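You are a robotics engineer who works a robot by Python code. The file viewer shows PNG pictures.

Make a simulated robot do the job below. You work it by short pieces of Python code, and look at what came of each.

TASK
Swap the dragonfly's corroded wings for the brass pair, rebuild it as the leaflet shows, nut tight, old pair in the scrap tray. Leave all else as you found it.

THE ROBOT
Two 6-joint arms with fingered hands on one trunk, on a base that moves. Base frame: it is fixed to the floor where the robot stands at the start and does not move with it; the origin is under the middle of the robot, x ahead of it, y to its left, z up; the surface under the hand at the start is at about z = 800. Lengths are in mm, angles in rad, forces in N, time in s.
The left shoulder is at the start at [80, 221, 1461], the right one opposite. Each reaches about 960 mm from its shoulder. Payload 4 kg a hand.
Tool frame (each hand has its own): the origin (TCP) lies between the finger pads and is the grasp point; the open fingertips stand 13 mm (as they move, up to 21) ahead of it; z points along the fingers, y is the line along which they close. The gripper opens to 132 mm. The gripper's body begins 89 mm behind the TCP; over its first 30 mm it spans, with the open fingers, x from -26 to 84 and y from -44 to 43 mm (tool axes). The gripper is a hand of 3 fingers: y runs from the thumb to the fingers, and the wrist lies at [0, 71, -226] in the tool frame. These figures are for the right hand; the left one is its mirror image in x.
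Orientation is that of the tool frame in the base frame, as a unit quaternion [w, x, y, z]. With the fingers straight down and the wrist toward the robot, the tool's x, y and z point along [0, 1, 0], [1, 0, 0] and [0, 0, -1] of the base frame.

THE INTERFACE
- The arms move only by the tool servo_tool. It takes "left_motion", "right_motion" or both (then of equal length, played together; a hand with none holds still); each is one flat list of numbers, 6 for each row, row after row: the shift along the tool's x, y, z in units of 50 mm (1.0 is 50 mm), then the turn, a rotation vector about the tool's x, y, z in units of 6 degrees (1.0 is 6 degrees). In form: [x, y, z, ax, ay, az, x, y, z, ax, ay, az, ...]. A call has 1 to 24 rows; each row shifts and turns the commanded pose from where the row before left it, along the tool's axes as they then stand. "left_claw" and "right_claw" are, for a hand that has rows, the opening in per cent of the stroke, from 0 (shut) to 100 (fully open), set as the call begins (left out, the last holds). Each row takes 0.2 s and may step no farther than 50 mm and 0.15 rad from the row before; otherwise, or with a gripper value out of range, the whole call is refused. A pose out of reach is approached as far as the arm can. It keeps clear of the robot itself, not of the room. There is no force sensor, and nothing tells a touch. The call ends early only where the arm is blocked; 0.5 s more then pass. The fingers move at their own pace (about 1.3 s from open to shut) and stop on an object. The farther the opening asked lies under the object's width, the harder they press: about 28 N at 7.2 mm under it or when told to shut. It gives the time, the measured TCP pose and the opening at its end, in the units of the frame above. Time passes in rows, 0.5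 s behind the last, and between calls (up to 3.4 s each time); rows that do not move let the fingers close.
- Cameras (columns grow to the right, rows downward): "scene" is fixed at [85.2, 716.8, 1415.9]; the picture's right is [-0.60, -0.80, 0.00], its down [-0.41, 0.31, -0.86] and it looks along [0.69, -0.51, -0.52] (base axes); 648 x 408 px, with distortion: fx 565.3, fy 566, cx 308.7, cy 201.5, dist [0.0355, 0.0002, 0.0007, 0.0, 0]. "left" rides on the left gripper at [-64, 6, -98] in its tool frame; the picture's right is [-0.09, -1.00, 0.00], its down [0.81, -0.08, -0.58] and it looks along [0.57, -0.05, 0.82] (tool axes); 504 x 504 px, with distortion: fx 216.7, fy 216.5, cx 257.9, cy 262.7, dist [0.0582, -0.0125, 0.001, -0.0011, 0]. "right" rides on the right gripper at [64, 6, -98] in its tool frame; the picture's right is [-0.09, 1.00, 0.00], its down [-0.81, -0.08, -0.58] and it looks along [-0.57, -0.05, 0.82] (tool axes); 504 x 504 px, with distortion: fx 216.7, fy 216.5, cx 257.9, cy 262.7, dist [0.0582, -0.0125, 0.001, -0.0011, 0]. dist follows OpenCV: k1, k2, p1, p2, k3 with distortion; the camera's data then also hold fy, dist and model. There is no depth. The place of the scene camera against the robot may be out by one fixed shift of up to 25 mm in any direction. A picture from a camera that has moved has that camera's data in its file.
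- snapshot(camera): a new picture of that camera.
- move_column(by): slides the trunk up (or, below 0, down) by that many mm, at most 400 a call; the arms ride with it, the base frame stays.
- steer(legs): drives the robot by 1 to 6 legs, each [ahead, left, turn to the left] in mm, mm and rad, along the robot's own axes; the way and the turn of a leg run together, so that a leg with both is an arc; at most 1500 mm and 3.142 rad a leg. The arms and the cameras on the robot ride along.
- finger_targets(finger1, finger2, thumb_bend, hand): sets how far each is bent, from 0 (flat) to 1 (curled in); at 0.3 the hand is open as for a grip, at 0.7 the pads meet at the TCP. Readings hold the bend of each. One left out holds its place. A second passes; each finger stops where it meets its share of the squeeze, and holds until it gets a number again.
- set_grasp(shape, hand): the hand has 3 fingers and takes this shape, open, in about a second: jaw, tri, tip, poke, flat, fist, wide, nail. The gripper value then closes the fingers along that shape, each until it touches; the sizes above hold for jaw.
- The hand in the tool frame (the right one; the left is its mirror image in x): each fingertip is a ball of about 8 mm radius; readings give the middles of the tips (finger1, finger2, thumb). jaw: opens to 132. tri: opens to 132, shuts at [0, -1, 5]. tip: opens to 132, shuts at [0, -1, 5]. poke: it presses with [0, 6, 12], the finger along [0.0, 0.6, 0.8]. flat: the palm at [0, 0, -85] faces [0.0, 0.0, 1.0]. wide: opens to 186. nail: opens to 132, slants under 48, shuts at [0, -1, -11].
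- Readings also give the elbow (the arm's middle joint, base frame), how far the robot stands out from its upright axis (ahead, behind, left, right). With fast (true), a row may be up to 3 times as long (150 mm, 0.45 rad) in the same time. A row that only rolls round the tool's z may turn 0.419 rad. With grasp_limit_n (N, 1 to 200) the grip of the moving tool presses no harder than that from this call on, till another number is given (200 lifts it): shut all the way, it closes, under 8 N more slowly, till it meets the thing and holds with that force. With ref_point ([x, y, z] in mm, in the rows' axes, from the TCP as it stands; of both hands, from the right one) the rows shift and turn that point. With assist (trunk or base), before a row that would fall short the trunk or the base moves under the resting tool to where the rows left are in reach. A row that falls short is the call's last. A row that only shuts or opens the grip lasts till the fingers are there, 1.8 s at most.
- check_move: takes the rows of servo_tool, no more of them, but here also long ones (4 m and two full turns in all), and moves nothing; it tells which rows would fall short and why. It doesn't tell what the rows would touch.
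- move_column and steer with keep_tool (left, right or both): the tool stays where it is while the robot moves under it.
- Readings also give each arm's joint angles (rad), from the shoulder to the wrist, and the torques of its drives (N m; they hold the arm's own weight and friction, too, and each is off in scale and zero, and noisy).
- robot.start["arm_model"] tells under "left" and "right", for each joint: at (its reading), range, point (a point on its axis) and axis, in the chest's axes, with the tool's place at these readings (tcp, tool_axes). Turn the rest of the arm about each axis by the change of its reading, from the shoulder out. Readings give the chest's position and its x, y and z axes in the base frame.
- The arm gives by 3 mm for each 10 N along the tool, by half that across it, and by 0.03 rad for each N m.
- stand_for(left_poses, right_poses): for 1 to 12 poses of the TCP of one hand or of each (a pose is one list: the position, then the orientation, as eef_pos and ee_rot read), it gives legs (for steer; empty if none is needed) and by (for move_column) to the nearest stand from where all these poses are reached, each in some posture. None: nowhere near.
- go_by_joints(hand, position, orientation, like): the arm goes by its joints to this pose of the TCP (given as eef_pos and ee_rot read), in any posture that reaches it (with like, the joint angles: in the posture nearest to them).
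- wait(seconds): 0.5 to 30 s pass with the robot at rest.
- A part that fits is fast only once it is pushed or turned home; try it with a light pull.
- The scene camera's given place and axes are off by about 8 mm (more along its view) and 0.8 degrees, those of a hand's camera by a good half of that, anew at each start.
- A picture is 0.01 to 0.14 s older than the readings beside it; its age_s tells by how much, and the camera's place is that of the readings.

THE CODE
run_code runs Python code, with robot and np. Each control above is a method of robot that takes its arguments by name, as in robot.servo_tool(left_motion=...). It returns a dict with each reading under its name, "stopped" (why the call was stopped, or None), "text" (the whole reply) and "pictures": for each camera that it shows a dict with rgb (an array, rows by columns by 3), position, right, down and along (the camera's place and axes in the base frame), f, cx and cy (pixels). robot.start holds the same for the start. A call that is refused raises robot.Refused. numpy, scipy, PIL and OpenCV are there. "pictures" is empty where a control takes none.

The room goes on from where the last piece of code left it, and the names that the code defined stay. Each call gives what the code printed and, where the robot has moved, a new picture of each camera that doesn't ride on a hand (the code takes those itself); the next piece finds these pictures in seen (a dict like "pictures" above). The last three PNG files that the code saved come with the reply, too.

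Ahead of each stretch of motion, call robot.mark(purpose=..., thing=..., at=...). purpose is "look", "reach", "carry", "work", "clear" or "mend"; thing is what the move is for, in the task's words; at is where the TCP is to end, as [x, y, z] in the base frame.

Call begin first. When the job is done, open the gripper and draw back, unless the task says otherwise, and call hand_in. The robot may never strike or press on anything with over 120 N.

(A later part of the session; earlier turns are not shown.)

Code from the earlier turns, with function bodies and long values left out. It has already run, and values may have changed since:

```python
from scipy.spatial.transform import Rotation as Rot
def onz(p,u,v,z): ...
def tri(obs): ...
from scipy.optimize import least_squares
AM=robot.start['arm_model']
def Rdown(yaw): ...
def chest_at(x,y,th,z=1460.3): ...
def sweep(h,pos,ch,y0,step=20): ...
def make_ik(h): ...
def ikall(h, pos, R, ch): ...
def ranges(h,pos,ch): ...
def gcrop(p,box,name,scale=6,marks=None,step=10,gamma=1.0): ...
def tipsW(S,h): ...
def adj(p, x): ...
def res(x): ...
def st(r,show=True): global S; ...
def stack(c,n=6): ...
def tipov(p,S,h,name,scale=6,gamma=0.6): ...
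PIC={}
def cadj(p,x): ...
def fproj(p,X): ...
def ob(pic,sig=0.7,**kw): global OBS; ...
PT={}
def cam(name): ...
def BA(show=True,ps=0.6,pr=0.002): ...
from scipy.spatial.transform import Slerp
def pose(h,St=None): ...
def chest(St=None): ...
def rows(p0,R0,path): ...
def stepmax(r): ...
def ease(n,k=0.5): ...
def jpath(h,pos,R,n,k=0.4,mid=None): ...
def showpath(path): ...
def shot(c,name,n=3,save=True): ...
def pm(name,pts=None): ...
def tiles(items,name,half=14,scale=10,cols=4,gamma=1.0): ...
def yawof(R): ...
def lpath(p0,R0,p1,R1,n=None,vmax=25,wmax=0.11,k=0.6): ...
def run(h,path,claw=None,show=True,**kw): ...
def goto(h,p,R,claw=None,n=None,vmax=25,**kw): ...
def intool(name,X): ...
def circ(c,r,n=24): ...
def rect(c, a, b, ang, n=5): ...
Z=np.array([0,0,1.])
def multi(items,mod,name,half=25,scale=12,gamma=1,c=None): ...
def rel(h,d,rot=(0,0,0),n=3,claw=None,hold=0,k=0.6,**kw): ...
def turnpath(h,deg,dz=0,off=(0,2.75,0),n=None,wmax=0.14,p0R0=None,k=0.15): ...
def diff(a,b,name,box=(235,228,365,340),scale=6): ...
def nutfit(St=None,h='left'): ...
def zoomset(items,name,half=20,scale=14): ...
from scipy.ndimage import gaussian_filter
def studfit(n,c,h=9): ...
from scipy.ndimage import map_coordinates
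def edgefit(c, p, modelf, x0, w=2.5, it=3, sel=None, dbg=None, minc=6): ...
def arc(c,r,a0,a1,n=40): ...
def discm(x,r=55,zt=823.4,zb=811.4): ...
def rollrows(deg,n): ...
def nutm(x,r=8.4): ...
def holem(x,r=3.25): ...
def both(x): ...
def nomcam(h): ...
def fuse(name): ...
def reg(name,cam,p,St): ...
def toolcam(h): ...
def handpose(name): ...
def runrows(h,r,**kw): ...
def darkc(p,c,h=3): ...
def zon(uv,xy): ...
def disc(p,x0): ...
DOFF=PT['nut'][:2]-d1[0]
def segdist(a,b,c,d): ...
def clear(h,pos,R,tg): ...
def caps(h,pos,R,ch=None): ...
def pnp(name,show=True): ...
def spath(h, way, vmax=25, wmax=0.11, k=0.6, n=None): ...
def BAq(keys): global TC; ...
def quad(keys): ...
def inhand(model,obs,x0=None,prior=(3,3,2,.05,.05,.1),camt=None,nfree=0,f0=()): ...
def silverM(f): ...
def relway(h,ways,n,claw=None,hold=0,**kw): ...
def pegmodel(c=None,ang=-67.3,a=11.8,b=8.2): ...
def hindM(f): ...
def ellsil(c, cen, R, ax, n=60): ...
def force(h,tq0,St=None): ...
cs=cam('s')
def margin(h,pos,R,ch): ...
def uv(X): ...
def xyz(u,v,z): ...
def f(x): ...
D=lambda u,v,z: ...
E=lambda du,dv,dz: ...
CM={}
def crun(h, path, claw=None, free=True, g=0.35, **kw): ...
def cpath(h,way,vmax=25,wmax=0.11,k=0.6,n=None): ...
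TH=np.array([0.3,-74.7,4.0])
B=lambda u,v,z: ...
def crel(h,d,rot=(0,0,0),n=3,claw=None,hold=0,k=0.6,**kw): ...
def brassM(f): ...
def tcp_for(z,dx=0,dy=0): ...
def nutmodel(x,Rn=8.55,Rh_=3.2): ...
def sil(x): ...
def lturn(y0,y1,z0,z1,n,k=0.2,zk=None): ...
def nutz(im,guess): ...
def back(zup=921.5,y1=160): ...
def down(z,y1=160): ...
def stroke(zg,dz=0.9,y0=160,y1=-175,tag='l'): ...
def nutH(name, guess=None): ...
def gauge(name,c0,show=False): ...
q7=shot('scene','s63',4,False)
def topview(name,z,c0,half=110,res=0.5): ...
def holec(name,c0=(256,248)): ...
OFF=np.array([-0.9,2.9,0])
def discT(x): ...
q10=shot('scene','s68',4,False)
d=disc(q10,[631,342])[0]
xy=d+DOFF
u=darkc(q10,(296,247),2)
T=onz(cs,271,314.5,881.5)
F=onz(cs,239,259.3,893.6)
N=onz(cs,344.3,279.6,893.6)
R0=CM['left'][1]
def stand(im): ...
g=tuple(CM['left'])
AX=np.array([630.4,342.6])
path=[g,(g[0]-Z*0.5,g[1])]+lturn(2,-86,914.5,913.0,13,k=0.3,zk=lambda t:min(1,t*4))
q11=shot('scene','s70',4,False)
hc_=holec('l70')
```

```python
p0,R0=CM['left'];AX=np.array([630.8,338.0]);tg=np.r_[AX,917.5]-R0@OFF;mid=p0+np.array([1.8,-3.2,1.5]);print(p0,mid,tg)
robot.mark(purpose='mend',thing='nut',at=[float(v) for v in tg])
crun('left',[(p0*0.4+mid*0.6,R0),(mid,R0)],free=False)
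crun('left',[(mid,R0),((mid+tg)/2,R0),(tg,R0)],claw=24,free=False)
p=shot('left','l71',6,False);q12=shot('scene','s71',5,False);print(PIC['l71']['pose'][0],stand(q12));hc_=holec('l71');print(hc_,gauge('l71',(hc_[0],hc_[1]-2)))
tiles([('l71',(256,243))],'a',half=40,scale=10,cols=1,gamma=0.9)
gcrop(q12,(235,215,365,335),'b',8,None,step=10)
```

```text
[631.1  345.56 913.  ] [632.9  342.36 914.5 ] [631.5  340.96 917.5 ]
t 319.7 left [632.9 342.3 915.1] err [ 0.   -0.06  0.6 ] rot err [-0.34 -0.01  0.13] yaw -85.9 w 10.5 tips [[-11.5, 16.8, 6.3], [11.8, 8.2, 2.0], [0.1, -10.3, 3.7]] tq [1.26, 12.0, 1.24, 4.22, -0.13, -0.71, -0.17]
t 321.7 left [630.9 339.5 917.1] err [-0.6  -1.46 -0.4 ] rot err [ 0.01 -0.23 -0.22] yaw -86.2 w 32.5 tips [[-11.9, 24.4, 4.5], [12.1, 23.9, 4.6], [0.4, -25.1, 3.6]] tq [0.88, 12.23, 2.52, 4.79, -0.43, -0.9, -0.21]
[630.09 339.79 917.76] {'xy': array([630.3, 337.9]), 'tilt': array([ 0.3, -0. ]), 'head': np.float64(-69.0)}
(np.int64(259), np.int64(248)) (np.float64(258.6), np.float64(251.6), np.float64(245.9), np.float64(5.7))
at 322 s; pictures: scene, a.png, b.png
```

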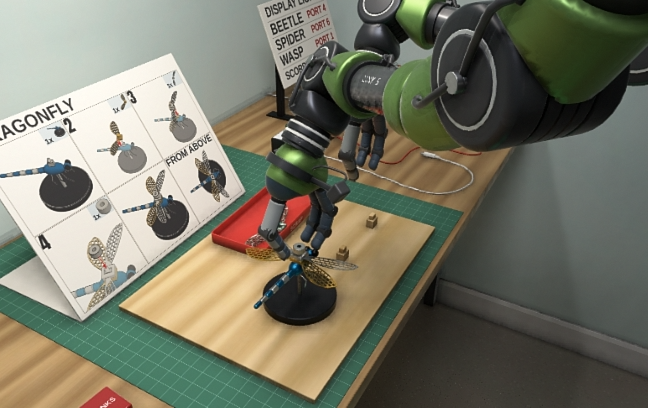

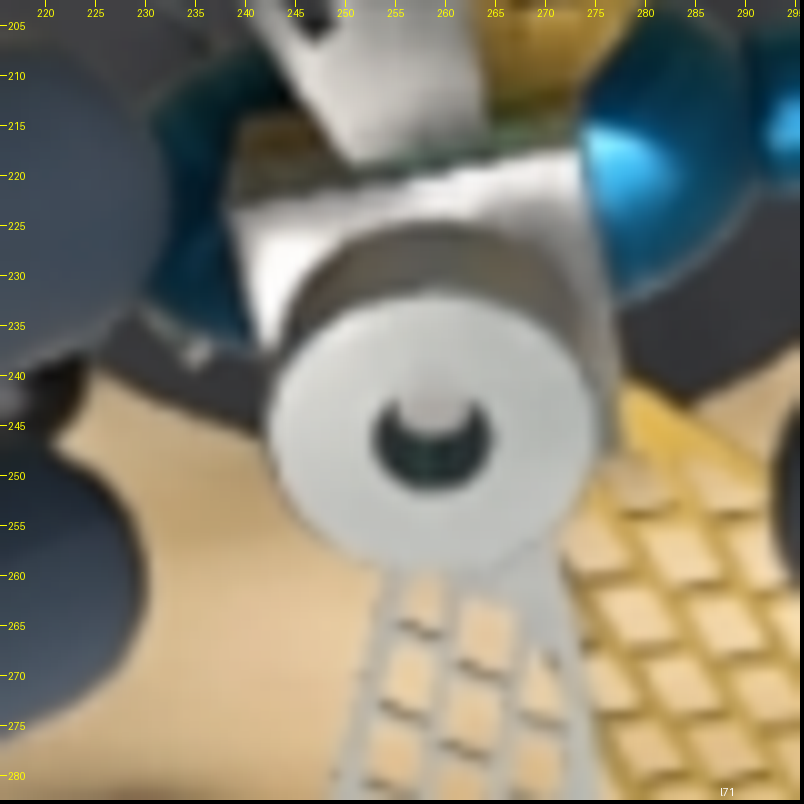

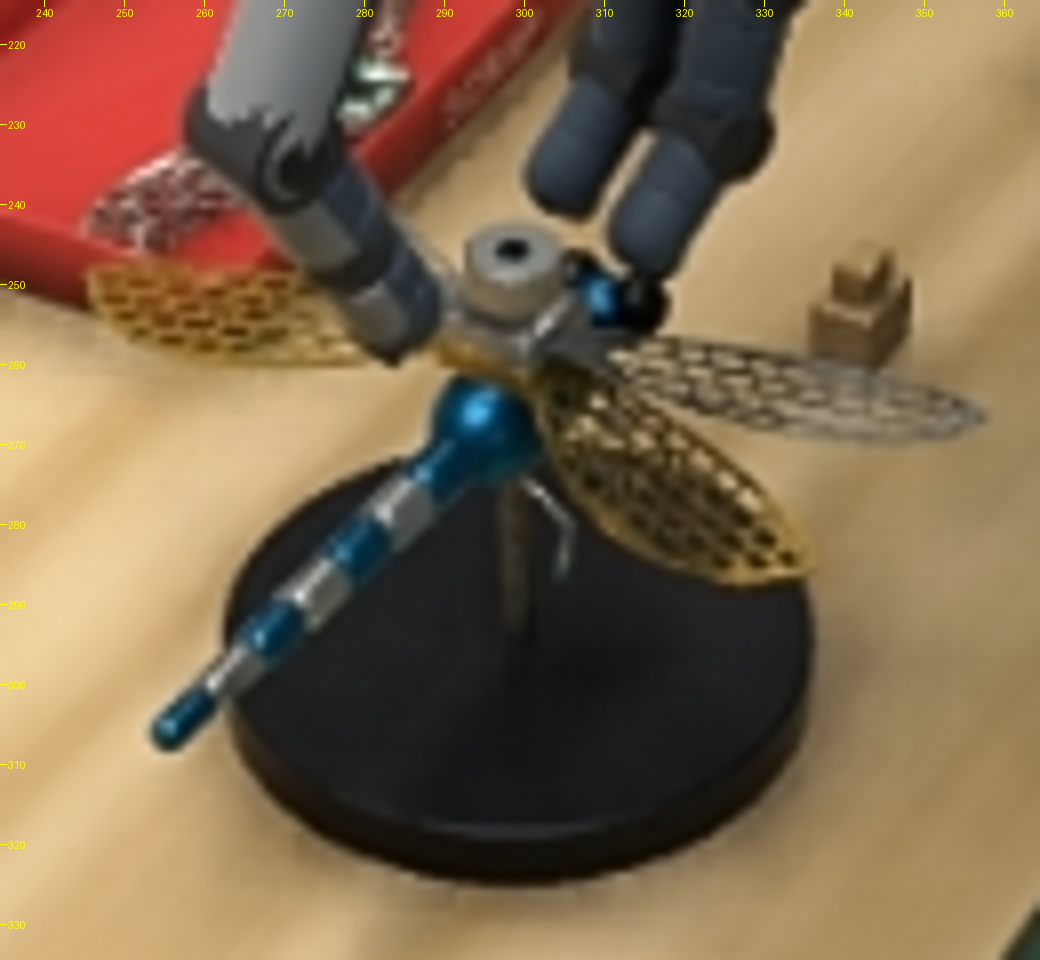

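```python
def rays(c,U,V):
    x=(U-c['cx'])/c['f'];y=(V-c['cy'])/c['fy'];k1,k2=c['dist'][:2];r2=x*x+y*y;g=1+k1*r2+k2*r2*r2;x=x/g;y=y/g
    return x[...,None]*c['right']+y[...,None]*c['down']+c['along']
def gfit(name,c0,ztop=913,rs=None,rh=None,ret=False):
    c=cam(name);a=(PIC[name]['p']['rgb'].astype(float).mean(2)/255)**2.2;u0,v0=c0;H=9;ss=5
    g=(np.arange((2*H+1)*ss)+0.5)/ss-0.5-H;U,V=np.meshgrid(u0+g,v0+g);Dv=rays(c,U,V);o=c['position']
    hit=lambda z:o[:2]+Dv[...,:2]*((z-o[2])/Dv[...,2])[...,None]
    Pt=hit(ztop);obs=a[v0-H:v0+H+1,u0-H:u0+H+1];X0=onz(c,u0,v0,ztop);yy,xx=np.mgrid[-H:H+1,-H:H+1]
    def model(x):
        R_h=rh or x[4];R_s=rs or x[5]
        mh=np.clip((R_h-np.linalg.norm(Pt-x[:2],axis=2))/0.12+0.5,0,1);ms=np.clip((R_s-np.linalg.norm(hit(ztop-x[2])-x[:2],axis=2))/0.12+0.5,0,1)
        f=lambda m:gaussian_filter(m,abs(x[3])*ss,mode='nearest').reshape(2*H+1,ss,2*H+1,ss).mean((1,3)).ravel()
        n=f(1-mh);w=f(mh*(1-ms));s=f(mh*ms);A=np.stack([n,n*xx.ravel(),n*yy.ravel(),w,w*xx.ravel(),s],1)
        return A@np.linalg.lstsq(A,obs.ravel(),rcond=None)[0]
    r=least_squares(lambda x:np.r_[(model(x)-obs.ravel())/obs.mean(),(x[4]-3.2)*.01,(x[5]-1.9)*.01],[X0[0],X0[1],4.2,0.5,3.2,1.9],diff_step=None,x_scale=[1,1,1,.3,.3,.3])
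    return r.x,np.sqrt(np.mean(r.fun**2))
L_=[('l4',912.2),('l5',912.2),('l6',912.2),('l7',912.2),('l8',912.4),('l9',912.9),('l10',913.1),('l13',913.1),('l14',913.1),('l15',913.1),('l18',914),('l19',914),('l61',914.6),('l63',913.7),('l64',913.7),('l66',916),('l68',913.3),('l69',913.3),('l70',913),('l71',913)]
for n,z in L_:
    h=holec(n) if n not in('l66',) else (257,240)
    x,e=gfit(n,(h[0],h[1]-1),z);x2,e2=gfit(n,(h[0],h[1]-1),z,rs=1.95,rh=3.25);print(n,x[2:].round(2),round(e,3),'fixed r: depth %.2f'%x2[2],x2[:2].round(1),round(e2,3))
```

```text
l4 [3.25 0.45 3.32 1.92] 0.048 fixed r: depth 3.17 [616.2 349.7] 0.054
l5 [3.24 0.46 3.29 1.89] 0.051 fixed r: depth 3.29 [615.6 350.6] 0.054
l6 [3.22 0.46 3.27 1.93] 0.057 fixed r: depth 3.25 [615.9 351.3] 0.057
l7 [3.62 0.42 3.31 2.01] 0.041 fixed r: depth 3.51 [616.3 349.4] 0.047
l8 [3.71 0.43 3.29 1.96] 0.08 fixed r: depth 3.67 [618.7 348.1] 0.081
l9 [783.18   0.43  99.13   1.9 ] 0.384 fixed r: depth -1.16 [633.7 341.4] 0.636
l10 [-57664.97      0.44      3.28      1.9 ] 0.119 fixed r: depth -702.30 [620.  348.1] 0.12
l13 [4.42 0.46 3.3  1.94] 0.043 fixed r: depth 4.34 [620.6 349.7] 0.047
l14 [4.17 0.41 3.29 1.85] 0.053 fixed r: depth 4.30 [620.2 349.2] 0.055
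l15 [4.37 0.45 3.31 1.94] 0.053 fixed r: depth 4.27 [620.4 348.9] 0.058
l18 [5.71 0.44 3.31 2.31] 0.049 fixed r: depth 4.80 [623.2 347.3] 0.053
l19 [5.   0.44 3.27 1.92] 0.047 fixed r: depth 5.01 [623.4 347. ] 0.048
l61 [6.68 0.38 3.3  2.46] 0.117 fixed r: depth 5.56 [625.2 340.8] 0.12
l63 [4.52 0.37 3.28 1.89] 0.154 fixed r: depth 4.56 [625.7 341.2] 0.154
l64 [4.77 0.46 3.27 1.96] 0.064 fixed r: depth 4.65 [625.2 341.5] 0.064
l66 [3.59 0.5  3.27 1.92] 0.075 fixed r: depth 3.63 [627.2 336.1] 0.076
l68 [4.22 0.42 3.28 2.01] 0.028 fixed r: depth 4.11 [629.5 343.9] 0.031
l69 [4.11 0.49 3.23 1.97] 0.027 fixed r: depth 4.07 [630.1 342.2] 0.028
l70 [4.19 0.41 3.29 2.08] 0.128 fixed r: depth 3.95 [630.9 337.4] 0.13
l71 [4.12 0.46 3.29 1.98] 0.061 fixed r: depth 4.06 [629.6 338.2] 0.062
at 322 s; pictures: none, as the robot has not moved
```

```python
C0=np.array([630.3,337.9]);HD=-69.
def hand_pts(h,p,R,op=12):
    sx=1 if h=='right' else -1;L=[]
    def seg(a,b,r,n=5):
        for t in np.linspace(0,1,n): L.append(np.r_[p+R@(np.array(a)*(1-t)+np.array(b)*t),r])
    for x,s in[(12,1),(-12,1),(0,-1)]:
        seg((x,s*op,4),(x,s*(op+17),-7),9,3);seg((x,s*(op+17),-7),(x,s*(op*0.5+40),-28),11,3);seg((x,s*(op*0.5+40),-28),(x,s*33,-85),11)
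    for y in(-20,0,20): seg((0,y,-112),(0,y,-138),30,2)
    seg((0,0,-138),(0,35,-182),52,3);seg((0,35,-182),(0,71,-226),62,3)
    seg((64*sx,6,-104),(40*sx,6,-135),24,3)
    return np.array(L)
def scene_pts():
    L=[];Rb=Rdown(HD)
    for s in(1,-1):
        for (tx,ty,z) in[(85,22.5,899.7),(78,-25,893.6)]:
            for t in np.linspace(0.15,1,9):
                for w in(-10,0,10): L.append(np.r_[np.r_[C0,z]+Rb@np.array([s*tx*t,ty*t+w*np.sin(np.pi*t**1.3),0]),2])
    for y,r,z in[(0,11,881),(15,10,881),(31,11,883),(-15,10,881)]+[(yy,6,881) for yy in range(-30,-106,-10)]: L.append(np.r_[np.r_[C0,z]+Rb@np.array([0,y,0]),r])
    for s in(1,-1):
        for y in(-12,5,22): L.append(np.r_[np.r_[C0,866]+Rb@np.array([s*22,y,0]),6])
    L.append(np.r_[PT['peg'][:2],826,14]);L.append(np.r_[PT['bpeg'][:2],826,14])
    return np.array(L)
SP=scene_pts()
def clr(A,B_): return (np.linalg.norm(A[:,None,:3]-B_[None,:,:3],axis=2)-A[:,None,3]-B_[None,:,3]).min()
LP=np.vstack([hand_pts('left',np.r_[C0,917]-Rdown(y)@OFF,Rdown(y),28) for y in range(-175,161,20)])
LC=[caps('left',np.r_[C0,917],Rdown(y)) for y in range(-175,161,30)]
def bracepose(phi,th,psi,r=44,dz=0):
    er=np.array([np.cos(np.radians(phi)),np.sin(np.radians(phi)),0]);t=np.radians(th)
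    z=-np.sin(t)*er-np.cos(t)*Z;x=-np.cos(t)*er+np.sin(t)*Z;R=np.stack([x,np.cross(z,x),z],1)@Rot.from_euler('z',psi,degrees=True).as_matrix()
    tips=np.array([[12,14,4],[-12,14,4],[0,-14,3.]]);w=tips@R.T;k=w[:,2].argmin()
    return np.r_[C0,825.5+8+dz]+er*r-w[k],R
res=[];ch=chest()
for phi in range(-130,-60,10):
    for th in(35,45,55,62):
        for psi in range(-180,180,30):
            p,R=bracepose(phi,th,psi);sol=[q for q in ikall('right',p,R,ch)]
            if not sol: continue
            A=hand_pts('right',p,R);c1=clr(A,SP);c2=clr(A,LP);c3=(A[A[:,3]>12][:,2]-A[A[:,3]>12][:,3]).min()-811.5
            if min(c1,c2,c3)>3: res.append((min(c1,c2*0.6,c3),phi,th,psi,round(c1),round(c2),round(c3),[q.round(2).tolist() for q in sol]))
res.sort(reverse=True)
for r in res[:20]: print(r[1:])
print(S['right_joint angles'],AM['right']['range'])
```

```text
(-100, 62, -30, 3, 18, 42, [[0.13, 0.24, 0.0, 0.62, -2.32, 1.35, 2.34], [0.13, 0.24, 0.0, 0.62, 0.82, -1.35, -0.81]])
(-120, 62, -30, 3, 18, 42, [[0.04, -0.03, 0.0, 0.97, -2.14, 1.13, 2.63], [0.04, -0.03, 0.0, 0.97, 1.0, -1.13, -0.52]])
(-90, 55, -30, 4, 4, 56, [[0.09, 0.37, 0.0, 0.5, -2.5, 1.41, 2.35], [0.09, 0.37, 0.0, 0.5, 0.64, -1.41, -0.79]])
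[0.182, 0.089, 0.0, 1.506, 0.691, -1.7, 1.452] [[-1.8675, 1.8675], [-1.15192, 2.16421], [0.0, 0.0], [0.03491, 2.56563], [-2.86234, 2.86234], [-2.00713, 2.00713], [-3.00197, 3.00197]]
at 322 s; pictures: none, as the robot has not moved
```

```python
res=[]
for phi in range(-135,-65,5):
    for th in(40,45,50,55,60,65,70):
        for psi in list(range(-180,180,15)):
            p,R=bracepose(phi,th,psi,r=48);sol=[q for q in ikall('right',p,R,ch) if q[5]<0]
            if not sol: continue
            A=hand_pts('right',p,R);c1=clr(A,SP)
            if c1<3: continue
            c2=clr(A,LP);c3=(A[A[:,3]>12][:,2]-A[A[:,3]>12][:,3]).min()-811.5;c4=(A[3:][A[3:,3]>9.5][:,2]-11).min()-825.5
            if min(c1,c2,c3)>3: res.append((min(c1,c2*0.7,c3*0.7),phi,th,psi,round(c1),round(c2),round(c3),round(c4),[q.round(2).tolist() for q in sol]))
res.sort(reverse=True)
for r in res[:25]: print(r[1:])
```

```text
(-70, 55, 165, 8, 36, 20, 0, [[0.15, 0.29, 0.0, 0.46, 1.82, -0.92, 1.75]])
(-110, 70, -30, 8, 30, 25, -7, [[0.16, 0.14, 0.0, 0.64, 1.04, -1.25, -0.91]])
(-105, 70, -30, 8, 30, 25, -7, [[0.18, 0.24, 0.0, 0.49, 0.99, -1.28, -1.0]])
(-75, 60, 165, 7, 40, 10, -1, [[0.17, 0.34, 0.0, 0.29, 2.0, -0.99, 1.62]])
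(-70, 50, 165, 7, 29, 31, 1, [[0.12, 0.2, 0.0, 0.68, 1.69, -0.82, 1.88]])
(-110, 65, -30, 6, 27, 36, -6, [[0.13, 0.09, 0.0, 0.78, 0.95, -1.27, -0.74]])
(-100, 65, -30, 6, 27, 36, -6, [[0.16, 0.27, 0.0, 0.53, 0.86, -1.34, -0.91]])
(-75, 55, 165, 6, 36, 20, 0, [[0.14, 0.19, 0.0, 0.63, 1.85, -0.84, 1.8]])
(-105, 65, -30, 6, 27, 36, -6, [[0.15, 0.17, 0.0, 0.68, 0.9, -1.31, -0.82]])
(-115, 70, -30, 6, 30, 25, -7, [[0.13, 0.07, 0.0, 0.75, 1.09, -1.19, -0.84]])
(-70, 55, -180, 6, 32, 17, 3, [[0.13, 0.22, 0.0, 0.63, 1.66, -0.73, 2.14]])
(-115, 65, -30, 6, 27, 36, -6, [[0.11, 0.03, 0.0, 0.86, 1.0, -1.2, -0.68]])
(-70, 45, 165, 6, 20, 40, 2, [[0.08, 0.14, 0.0, 0.82, 1.57, -0.73, 1.99]])
(-95, 60, -30, 6, 18, 47, -4, [[0.13, 0.31, 0.0, 0.54, 0.74, -1.38, -0.84]])
(-90, 55, -30, 6, 8, 56, -3, [[0.1, 0.36, 0.0, 0.51, 0.64, -1.42, -0.79]])
(-80, 60, 165, 5, 40, 10, -1, [[0.15, 0.19, 0.0, 0.55, 2.03, -0.88, 1.7]])
(-75, 50, 165, 5, 28, 31, 1, [[0.1, 0.12, 0.0, 0.79, 1.74, -0.74, 1.91]])
(-115, 60, -30, 5, 18, 47, -4, [[0.08, 0.01, 0.0, 0.95, 0.92, -1.22, -0.53]])
(-95, 55, -30, 5, 9, 56, -3, [[0.1, 0.26, 0.0, 0.67, 0.68, -1.43, -0.7]])
(-70, 60, -180, 8, 36, 7, 2, [[0.16, 0.35, 0.0, 0.34, 1.84, -0.85, 1.94]])
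(-75, 60, -180, 6, 35, 7, 2, [[0.15, 0.21, 0.0, 0.57, 1.84, -0.76, 2.04]])
(-100, 60, -30, 5, 18, 47, -4, [[0.13, 0.21, 0.0, 0.69, 0.79, -1.37, -0.75]])
(-75, 60, -165, 5, 28, 7, 3, [[0.13, 0.17, 0.0, 0.68, 1.59, -0.6, 2.49]])
(-110, 60, -30, 5, 17, 47, -4, [[0.1, 0.07, 0.0, 0.88, 0.87, -1.29, -0.6]])
(-105, 60, -30, 4, 17, 47, -4, [[0.12, 0.13, 0.0, 0.79, 0.83, -1.34, -0.67]])
at 322 s; pictures: none, as the robot has not moved
```

```python
def open_pts(p,R):
    L=[]
    def seg(a,b,r,n=5):
        for t in np.linspace(0,1,n): L.append(np.r_[p+R@(np.array(a)*(1-t)+np.array(b)*t),r])
    for x,s in[(0,-1),(12,1),(-12,1)]:
        seg((x,s*75,4),(x,s*72,-17),9,3);seg((x,s*72,-17),(x,s*68,-42),11,3);seg((x,s*68,-42),(x,s*33,-85),12)
    for y in(-18,0,18): seg((0,y,-112),(0,y,-138),30,2)
    seg((0,0,-138),(0,35,-182),52,3);seg((0,35,-182),(0,71,-226),62,3);seg((64,6,-104),(40,6,-135),24,3)
    return np.array(L)
def tpose(phi,yaw,tilt,r=47,dz=0):
    R=Rdown(yaw)@Rot.from_euler('x',tilt,degrees=True).as_matrix();er=np.array([np.cos(np.radians(phi)),np.sin(np.radians(phi)),0])
    return np.r_[C0,833.5+dz]+er*r-R@TH,R
for phi in(-85,-95,-105,-115):
    for dyaw in(0,):
        for tilt in(0,3):
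            p,R=tpose(phi,phi+dyaw,tilt);A=open_pts(p,R);a=caps('right',p,R)
            print(phi,tilt,p.round(0),'dragonfly',round(clr(A,SP)),'left hand',round(clr(A,LP)),'arms',round(min(segdist(s[0],s[1],t[0],t[1])-s[2]-t[2] for b in LC for s in a[:3] for t in b[:3])),'fingers z',(p+R@[12,74,5])[2].round(0),margin('right',p,R,ch))
```

```text
-85 0 [641. 217. 838.] dragonfly 3 left hand -2 arms 16 fingers z 832.0 [0.0, 0.03, 0.0, 1.21, 0.75, -1.11, 1.59]
-85 3 [641. 217. 834.] dragonfly 5 left hand 7 arms 30 fingers z 825.0 [0.03, 0.03, 0.0, 1.18, 0.81, -1.11, 1.52]
-95 0 [619. 217. 838.] dragonfly 7 left hand -1 arms 17 fingers z 832.0 [-0.04, -0.06, 0.0, 1.3, 0.73, -0.98, 1.77]
-95 3 [619. 217. 834.] dragonfly 9 left hand 7 arms 31 fingers z 825.0 [-0.01, -0.06, 0.0, 1.28, 0.8, -0.97, 1.69]
-105 0 [599. 220. 838.] dragonfly 4 left hand -2 arms 17 fingers z 832.0 [-0.1, -0.13, 0.0, 1.37, 0.67, -0.83, 1.99]
-105 3 [598. 220. 834.] dragonfly 6 left hand 7 arms 31 fingers z 825.0 [-0.07, -0.14, 0.0, 1.36, 0.76, -0.81, 1.89]
-115 0 [579. 228. 838.] dragonfly 4 left hand -1 arms 16 fingers z 832.0 [-0.19, -0.18, 0.0, 1.42, 0.54, -0.69, 2.29]
-115 3 [579. 228. 834.] dragonfly 5 left hand 7 arms 30 fingers z 825.0 [-0.17, -0.2, 0.0, 1.41, 0.64, -0.64, 2.18]
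at 322 s; pictures: none, as the robot has not moved
```

```python
def wide_pts(p,R):
    L=[]
    def seg(a,b,r,n=5):
        for t in np.linspace(0,1,n): L.append(np.r_[p+R@(np.array(a)*(1-t)+np.array(b)*t),r])
    for x,s in[(0,-1),(12,1),(-12,1)]:
        seg((x,s*103,-13),(x,s*93,-32),9,3);seg((x,s*93,-32),(x,s*80,-53),11,3);seg((x,s*80,-53),(x,s*33,-85),12)
    for y in(-18,0,18): seg((0,y,-112),(0,y,-138),30,2)
    seg((0,0,-138),(0,35,-182),52,3);seg((0,35,-182),(0,71,-226),62,3);seg((64,6,-104),(40,6,-135),24,3)
    return np.array(L)
TW=np.array([0,-103,-13.])
def wpose(phi,yaw,tilt,r=46,dz=0):
    R=Rdown(yaw)@Rot.from_euler('x',tilt,degrees=True).as_matrix();er=np.array([np.cos(np.radians(phi)),np.sin(np.radians(phi)),0])
    return np.r_[C0,833.5+dz]+er*r-R@TW,R
for phi in(-85,-95,-105):
    for tilt in(-2,0,2):
        p,R=wpose(phi,phi,tilt);A=wide_pts(p,R);a=caps('right',p,R)
        print(phi,tilt,p.round(0),'dragonfly',round(clr(A,SP)),'left hand',round(clr(A,LP)),'arms',round(min(segdist(s[0],s[1],t[0],t[1])-s[2]-t[2] for b in LC for s in a[:3] for t in b[:3])),'fingers',uv(p+R@[12,101,-13]),margin('right',p,R,ch))
print(pose('right'))
```

```text
-85 -2 [643. 189. 824.] dragonfly 16 left hand 25 arms 38 fingers [ 645.3 -181.   840.6] [0.06, 0.03, 0.0, 1.17, 0.72, -1.12, 1.54]
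-85 0 [643. 189. 820.] dragonfly 17 left hand 30 arms 48 fingers [ 645.3 -181.1  833.5] [0.08, 0.03, 0.0, 1.15, 0.76, -1.12, 1.49]
-85 2 [643. 190. 817.] dragonfly 18 left hand 34 arms 57 fingers [ 645.3 -181.   826.4] [0.1, 0.04, 0.0, 1.12, 0.81, -1.12, 1.44]
-95 -2 [617. 189. 824.] dragonfly 14 left hand 25 arms 40 fingers [ 604.5 -165.6  840.6] [0.02, -0.07, 0.0, 1.27, 0.71, -0.99, 1.72]
-95 0 [617. 189. 820.] dragonfly 14 left hand 30 arms 49 fingers [ 604.4 -165.7  833.5] [0.04, -0.07, 0.0, 1.26, 0.76, -0.99, 1.66]
-95 2 [617. 190. 817.] dragonfly 15 left hand 33 arms 59 fingers [ 604.5 -165.6  826.4] [0.06, -0.07, 0.0, 1.24, 0.81, -0.98, 1.61]
-105 -2 [592. 194. 824.] dragonfly 11 left hand 25 arms 40 fingers [ 567.  -143.4  840.6] [-0.05, -0.15, 0.0, 1.35, 0.66, -0.85, 1.94]
-105 0 [592. 194. 820.] dragonfly 12 left hand 30 arms 49 fingers [ 566.9 -143.5  833.5] [-0.03, -0.15, 0.0, 1.34, 0.72, -0.83, 1.87]
-105 2 [592. 194. 817.] dragonfly 13 left hand 34 arms 59 fingers [ 567.  -143.4  826.4] [-0.01, -0.16, 0.0, 1.32, 0.78, -0.82, 1.81]
(array([696.1, 167.1, 958.3]), array([[ 0.92,  0.39, -0.  ],
       [ 0.39, -0.92, -0.  ],
       [-0.  ,  0.  , -1.  ]]))
at 322 s; pictures: none, as the robot has not moved
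```

```python
PH=-86
pB,RB=wpose(PH,PH,0)
pA,_=wpose(PH,PH,0,r=50,dz=10)
p1,_=wpose(PH,PH,0,r=88,dz=62)
p0,R0=CM['right'];sl=Slerp([0,1],Rot.from_matrix([R0,RB]))
pr=cpath('right',[(p1,sl(0.85).as_matrix()),(pA,RB)],n=12,k=0.6)
Lnow=hand_pts('left',*pose('left'),25)
print('at park',round(clr(wide_pts(p0,R0),Lnow)),round(clr(wide_pts(p0,R0),LP)))
for p,R in pr:
    A=wide_pts(p,R);print(p.round(0),(p+R@TW).round(0),round(clr(A,SP)),round(clr(A,LP)),margin('right',p,R,ch) is not None)
```

```text
at park 13 5
[691. 164. 952.] [652. 259. 965.] 76 10 True
[682. 158. 943.] [647. 255. 956.] 71 10 True
[671. 153. 932.] [640. 252. 945.] 64 11 True
[661. 150. 919.] [634. 249. 932.] 57 16 True
[652. 148. 905.] [630. 249. 918.] 51 21 True
[645. 147. 892.] [630. 249. 905.] 45 26 True
[643. 148. 878.] [631. 250. 891.] 40 30 True
[642. 152. 865.] [632. 255. 878.] 35 31 True
[642. 161. 854.] [632. 263. 867.] 29 30 True
[641. 170. 844.] [633. 273. 857.] 25 27 True
[641. 179. 836.] [633. 282. 849.] 19 25 True
[641. 185. 831.] [634. 288. 844.] 16 26 True
at 322 s; pictures: none, as the robot has not moved
```

```python
robot.mark(purpose='reach',thing='dragonfly stand',at=[float(v) for v in pB])
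p1,_=wpose(PH,PH,0,r=84,dz=52)
pr=cpath('right',[(p1,RB)],n=16,k=0.8)
pl0,Rl0=CM['left'];AX=np.array([630.6,338.3]);pu=np.r_[AX+(pl0[:2]-AX)*0.5,920.5]
rl=rows(pl0,Rl0,[(pu,Rl0)])+rollrows(160+86,15)
st(robot.servo_tool(left_motion=rl,right_motion=rows(*CM['right'],pr),left_claw=28,right_claw=100,grasp_limit_n=200))
CM['left']=[pu,Rdown(160)];CM['right']=list(pr[-1])
print(pose('left')[0]-pu,pose('right')[0]-p1)
st(robot.set_grasp(shape='wide',hand='right'),False);print(S['right_fingertips'],S['left_fingertips'],S['left_width'])
TQ5=S['right_joint torques']
p=shot('right','r53',3,False);q13=shot('scene','s72',3,False);print(stand(q13))
pp,R=PIC['r53']['pose'];tb=pp+R@np.array(S['right_fingertips'][2]);print('thumb',tb)
gcrop(p,(0,0,504,504),'a',2,fproj(cam('r53'),np.array([tb,pB+RB@TW-Z*8])),step=50)
gcrop(q13,(230,130,450,340),'b',5,fproj(cs,np.array([tb,pB+RB@TW-Z*8])),step=20)
```

```text
t 325.5 stopped None base [156.3, 175.2, 0.408] chest [160.0, 178.8, 1585.2]
left [630.3, 339.0, 921.5] yaw 159.9 z [0.001, -0.002, -1.0] w 36.8 jaw q [-0.529, 0.131, 0.0, 1.347, 0.209, -0.803, 2.819]
right [642.8, 152.4, 872.2] yaw -85.8 z [-0.0, 0.006, -1.0] w 131.3 jaw q [0.195, -0.075, 0.0, 1.431, 0.723, -1.314, 1.538]
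[-0.75 -0.63  1.  ] [-0.54  1.04 -0.3 ]
[[12.1, 101.3, -11.9], [-11.6, 100.6, -11.9], [-0.2, -102.8, -14.1]] [[-12.2, 25.5, 5.1], [11.7, 25.5, 5.7], [-0.5, -27.6, 4.2]] 36.8
{'xy': array([630.3, 338.1]), 'tilt': array([0.7, 0.1]), 'head': np.float64(-69.0)}
thumb [635.07 254.7  886.74]
at 326 s; pictures: scene, a.png, b.png
```

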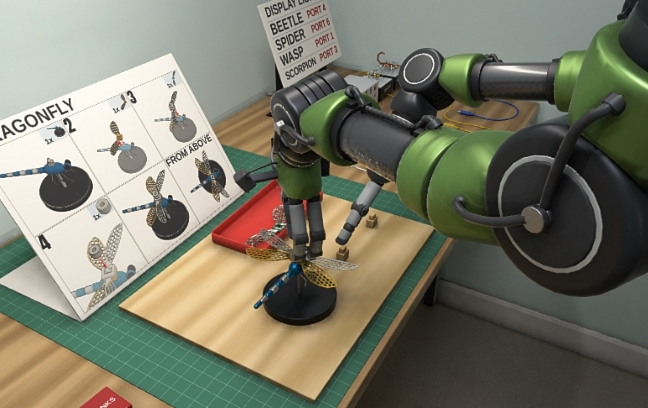

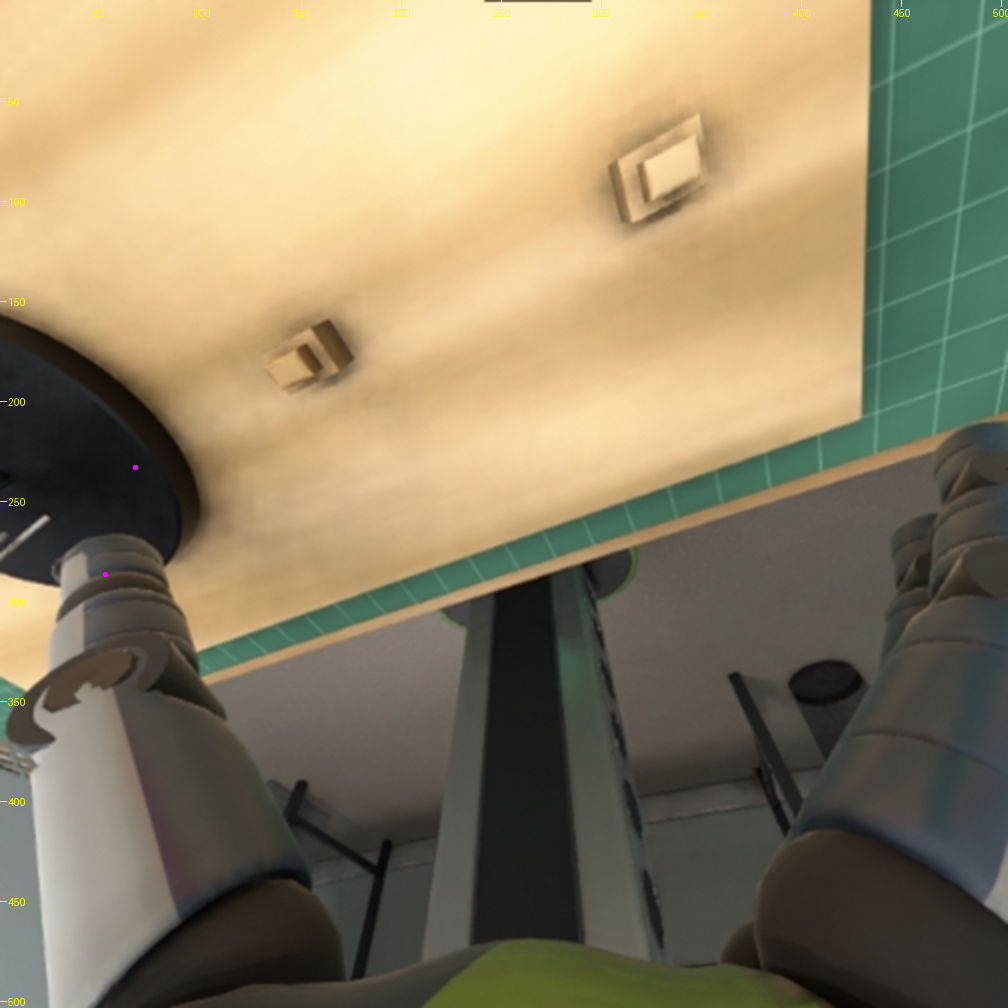

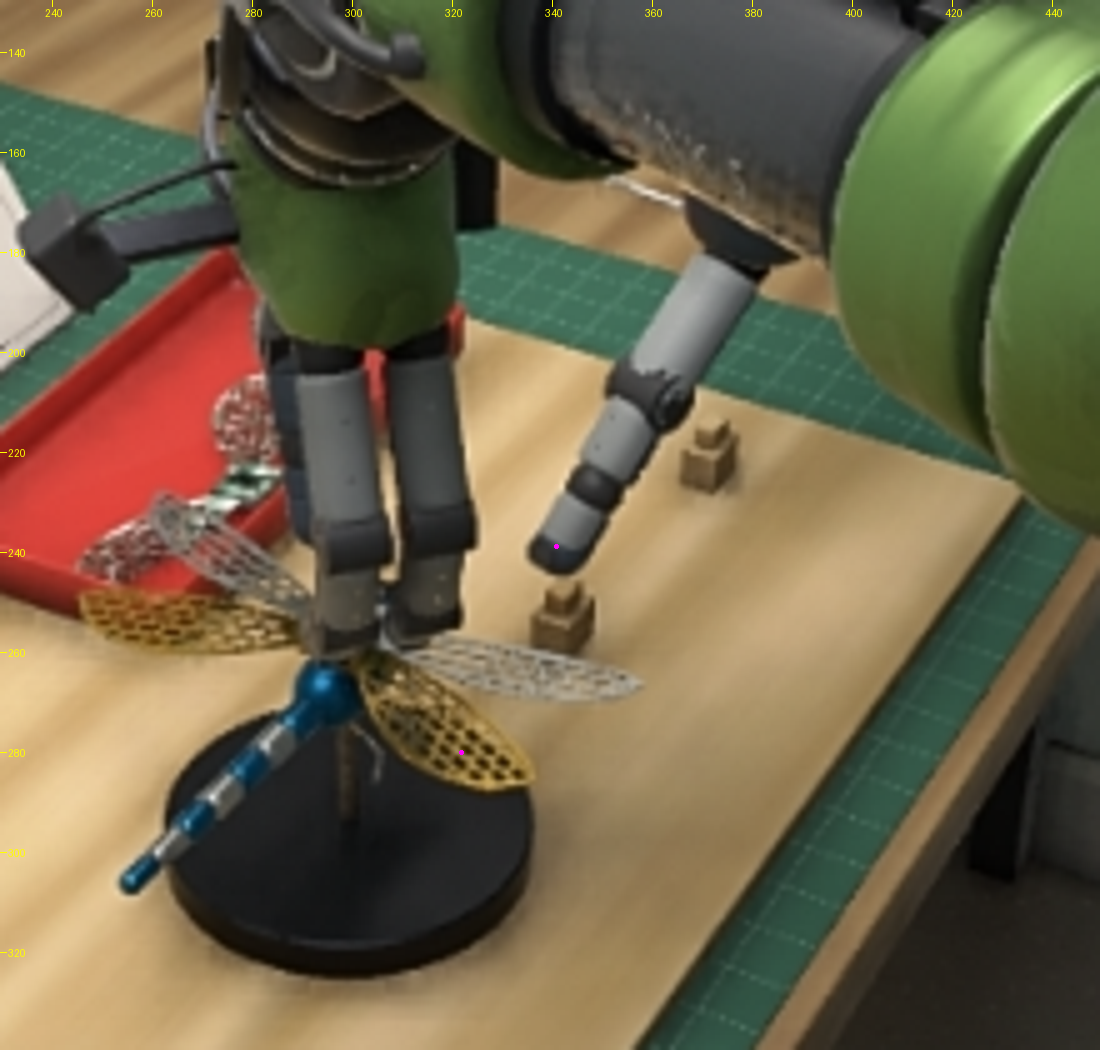

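```python
TW=np.array([-0.2,-102.8,-14.1])
pB,RB=wpose(PH,PH,-1.5,r=44,dz=-6);pA,_=wpose(PH,PH,-1.5,r=45,dz=8)
robot.mark(purpose='work',thing='dragonfly stand',at=[float(v) for v in pB])
path=cpath('right',[(wpose(PH,PH,-1.5,r=56,dz=22)[0],RB),(pA,RB)],n=6,k=0.4)+[(pA*(1-t)+pB*t,RB) for t in(0.4,0.7,0.9,1)]
print([round(clr(wide_pts(p,R),SP)) for p,R in path])
crun('right',path,free=False)
print(force('right',TQ5))
p=shot('right','r54',3,False);q14=shot('scene','s73',3,False);print(stand(q14))
pp,R=pose('right');print([ (pp+R@np.array(t)).round(1) for t in S['right_fingertips']])
gcrop(p,(0,0,504,504),'a',2,None,step=50)
gcrop(q14,(230,130,450,340),'b',5,None,step=20)
```

```text
[29, 23, 20, 15, 13, 13, 15, 16, 17, 18]
t 328.9 right [641.8 191.5 820.3] err [1.04 0.36 4.2 ] rot err [ 1.39 -0.24  0.25] yaw -85.8 w 185.1 tips [[11.3, 101.8, -11.1], [-11.6, 100.6, -11.9], [0.2, -102.6, -14.3]] tq [1.31, 5.1, 0.72, 5.08, -0.74, 0.12, 0.44]
(array([ 0.78, -1.87, -9.68]), array([0.58, 1.9 , 9.69]))
{'xy': array([630.3, 338.1]), 'tilt': array([0.9, 0.1]), 'head': np.float64(-69.0)}
[array([660.5,  90.8, 831.7]), array([637.6,  90.3, 832.4]), array([634.3, 293.9, 834.4])]
at 329 s; pictures: scene, a.png, b.png
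```

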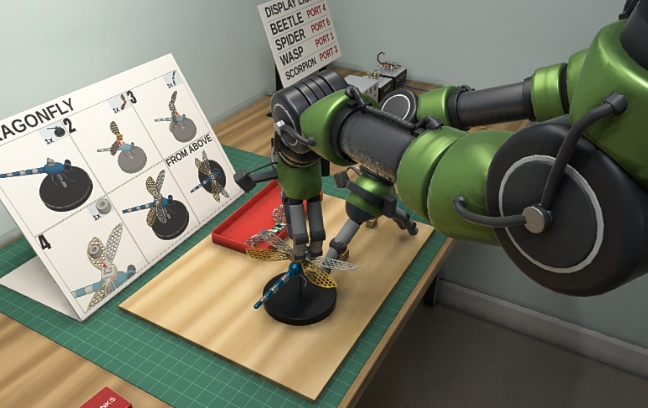

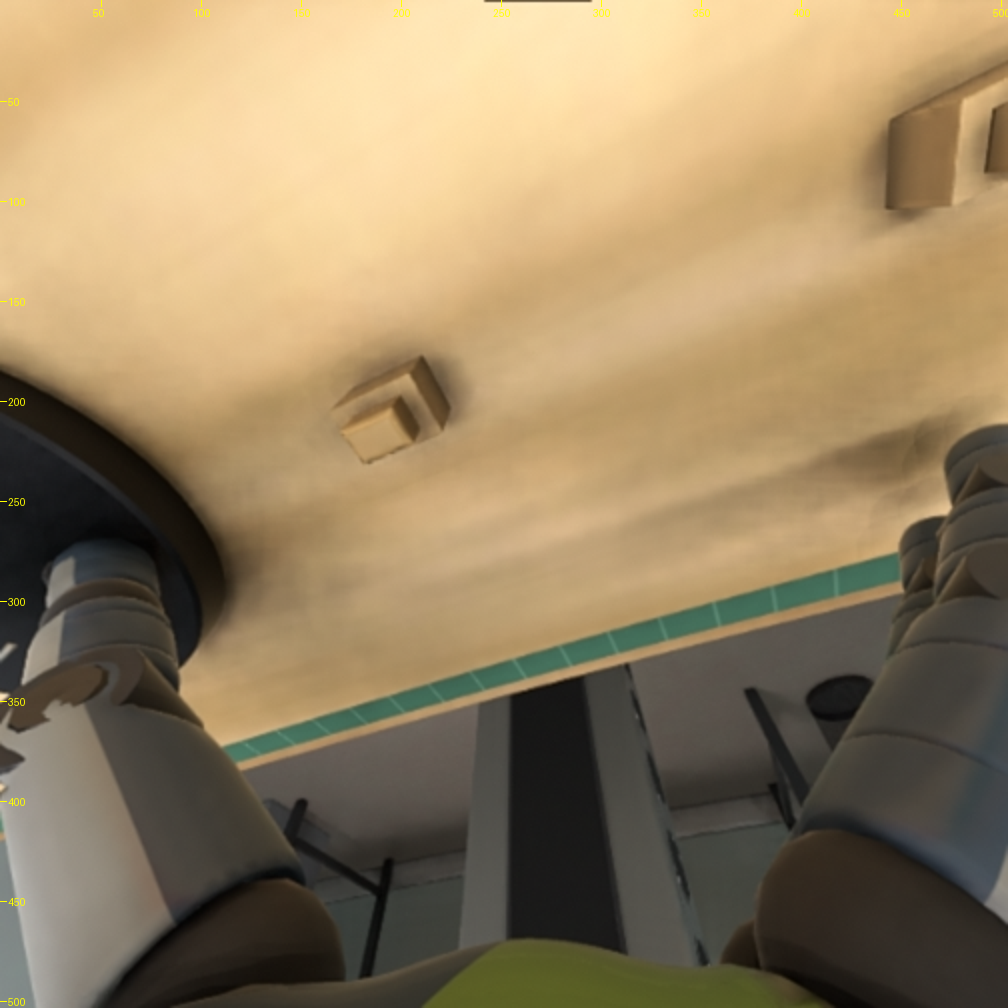

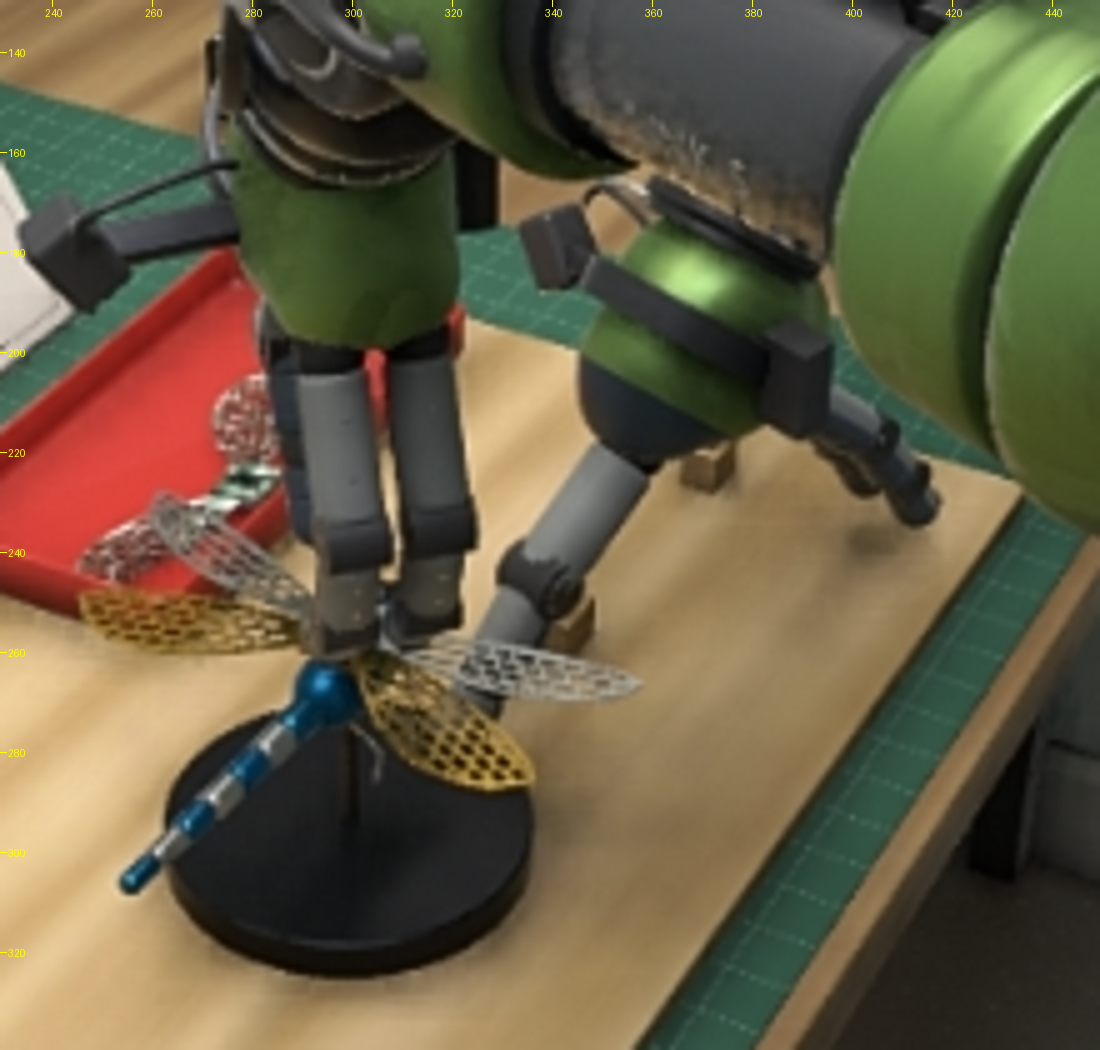

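```python
R=Rdown(160);AX=np.array([630.7,338.3]);OFF=np.array([-0.7,3.0,0]);tg=np.r_[AX,915.7]-R@OFF
robot.mark(purpose='work',thing='nut',at=[float(v) for v in tg])
pl=lpath(*CM['left'],tg,R,3);pr=lpath(*CM['right'],CM['right'][0]-Z*4.5,CM['right'][1],3)
st(robot.servo_tool(left_motion=rows(*CM['left'],pl),right_motion=rows(*CM['right'],pr),left_claw=17),False)
CM['left']=list(pl[-1]);CM['right']=list(pr[-1])
print(pose('left')[0],pose('left')[0]-tg,S['left_fingertips'],force('right',TQ5))
pp,RR=pose('right');print([ (pp+RR@np.array(t)).round(1) for t in S['right_fingertips']])
p=shot('left','l72',5,False);q15=shot('scene','s74',3,False);print(PIC['l72']['pose'][0],stand(q15));h=holec('l72');x,e=gfit('l72',(h[0],h[1]-1),913,rs=1.95,rh=3.25);print(h,x[:3],e)
pp,R=PIC['l72']['pose'];print('nut in tool',R.T@(np.r_[x[:2],913]-pp))
tiles([('l72',(256,243))],'a',half=40,scale=9,cols=1,gamma=0.8)
```

```text
[632.2 334.5 917.4] [-1.08 -2.12  1.7 ] [[-12.2, 19.0, 5.0], [11.9, 18.5, 4.9], [0.5, -19.9, 4.5]] (array([  1.8 ,  -3.83, -11.17]), array([ 1.52,  4.03, 11.14]))
[array([659.8,  90.5, 825.7]), array([636.9,  90. , 826.5]), array([633.9, 296. , 833.6])]
[632.56 335.22 918.09] {'xy': array([630.4, 338.1]), 'tilt': array([0.9, 0.2]), 'head': np.float64(-68.9)}
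(np.int64(257), np.int64(244)) [630.54 338.     4.02] 0.058213187130245536
nut in tool [-1.91  2.84  5.1 ]
at 331 s; pictures: scene, a.png
```

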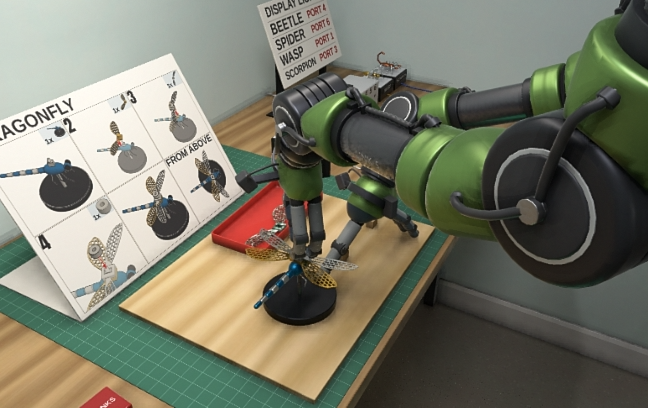

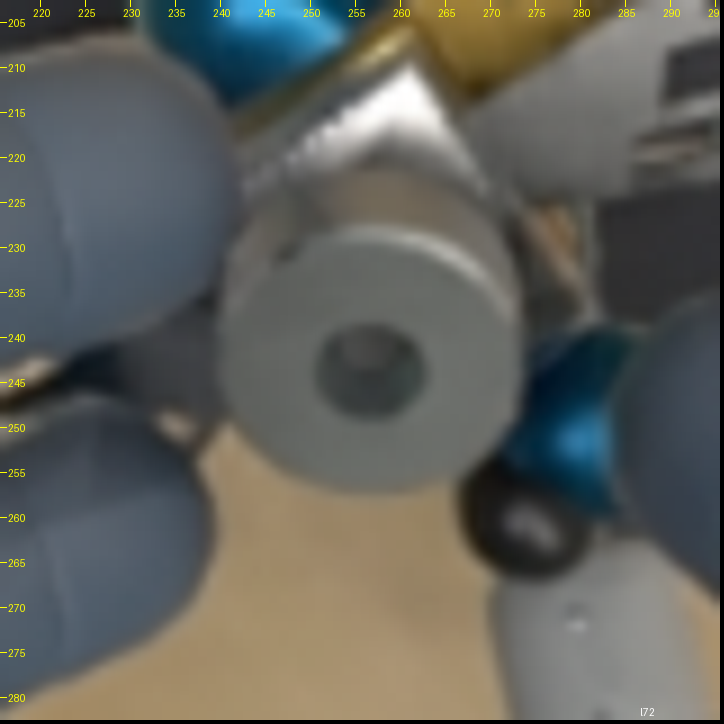

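```python
AX=np.array([631.1,338.9]);OFF=np.array([0,3.0,0]);R=Rdown(160);g=np.r_[AX,914.6]-R@OFF
crun('left',[(g,R)],free=False)
p=shot('left','l73',2,False);h=holec('l73');x,e=gfit('l73',(h[0],h[1]-1),913,rs=1.95,rh=3.25);pp,Rm=PIC['l73']['pose'];nt=Rm.T@(np.r_[x[:2],913]-pp);print('nut in tool',nt,pp)
def look(tag,zt=912.7):
    p=shot('left',tag,4,False);q=shot('scene','s',3,False);h=holec(tag);x,e=gfit(tag,(h[0],h[1]-1),zt,rs=1.95,rh=3.25);pp,Rm=PIC[tag]['pose']
    print(tag,'fused',pp,'nut in tool',Rm.T@(np.r_[x[:2],zt]-pp),'DEPTH %.2f'%x[2],round(e,3),stand(q),'fit',nutfit())
    tiles([(tag,(256,243))],'a',half=40,scale=8,cols=1,gamma=0.85);gcrop(q,(235,200,375,335),'b',6,None,step=10);return q
if abs(nt[0]+0.2)<1.5 and 2.6<nt[2]<4.6:
    crun('left',[(g,R),(g,R)]+lturn(160,40,914.8,915.3,18,k=0.2,zk=lambda t:min(1,t*4)),claw=2,free=False)
    q16=look('l74')
```

```text
t 331.9 left [633.1 337.5 916.8] err [-0.82 -0.37  2.2 ] rot err [-0.07  0.09 -0.2 ] yaw 159.8 w 21.4 tips [[-12.2, 19.0, 5.0], [11.9, 18.5, 4.9], [0.5, -19.9, 4.5]] tq [0.94, 9.6, 1.85, 6.43, 0.44, 0.26, -0.2]
nut in tool [0.56 1.9  4.18] [632.74 338.46 917.17]
t 337.3 left [628.2 336.3 916.3] err [-0.6  -0.67  1.  ] rot err [-0.1   0.05 -0.31] yaw 39.7 w 9.9 tips [[-11.8, 11.1, 4.6], [12.9, 11.1, 3.7], [-0.1, -11.8, 2.7]] tq [1.79, 15.89, 2.83, 7.18, 0.9, -0.86, -0.18]
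l74 fused [627.37 336.16 915.62] nut in tool [-0.22  3.12  2.92] DEPTH 3.41 0.201 {'xy': array([630.2, 338.2]), 'tilt': array([0.4, 0.2]), 'head': np.float64(-68.2)} fit (array([0.55, 2.97]), np.float64(14.785255491950192))
at 337 s; pictures: scene, a.png, b.png
```

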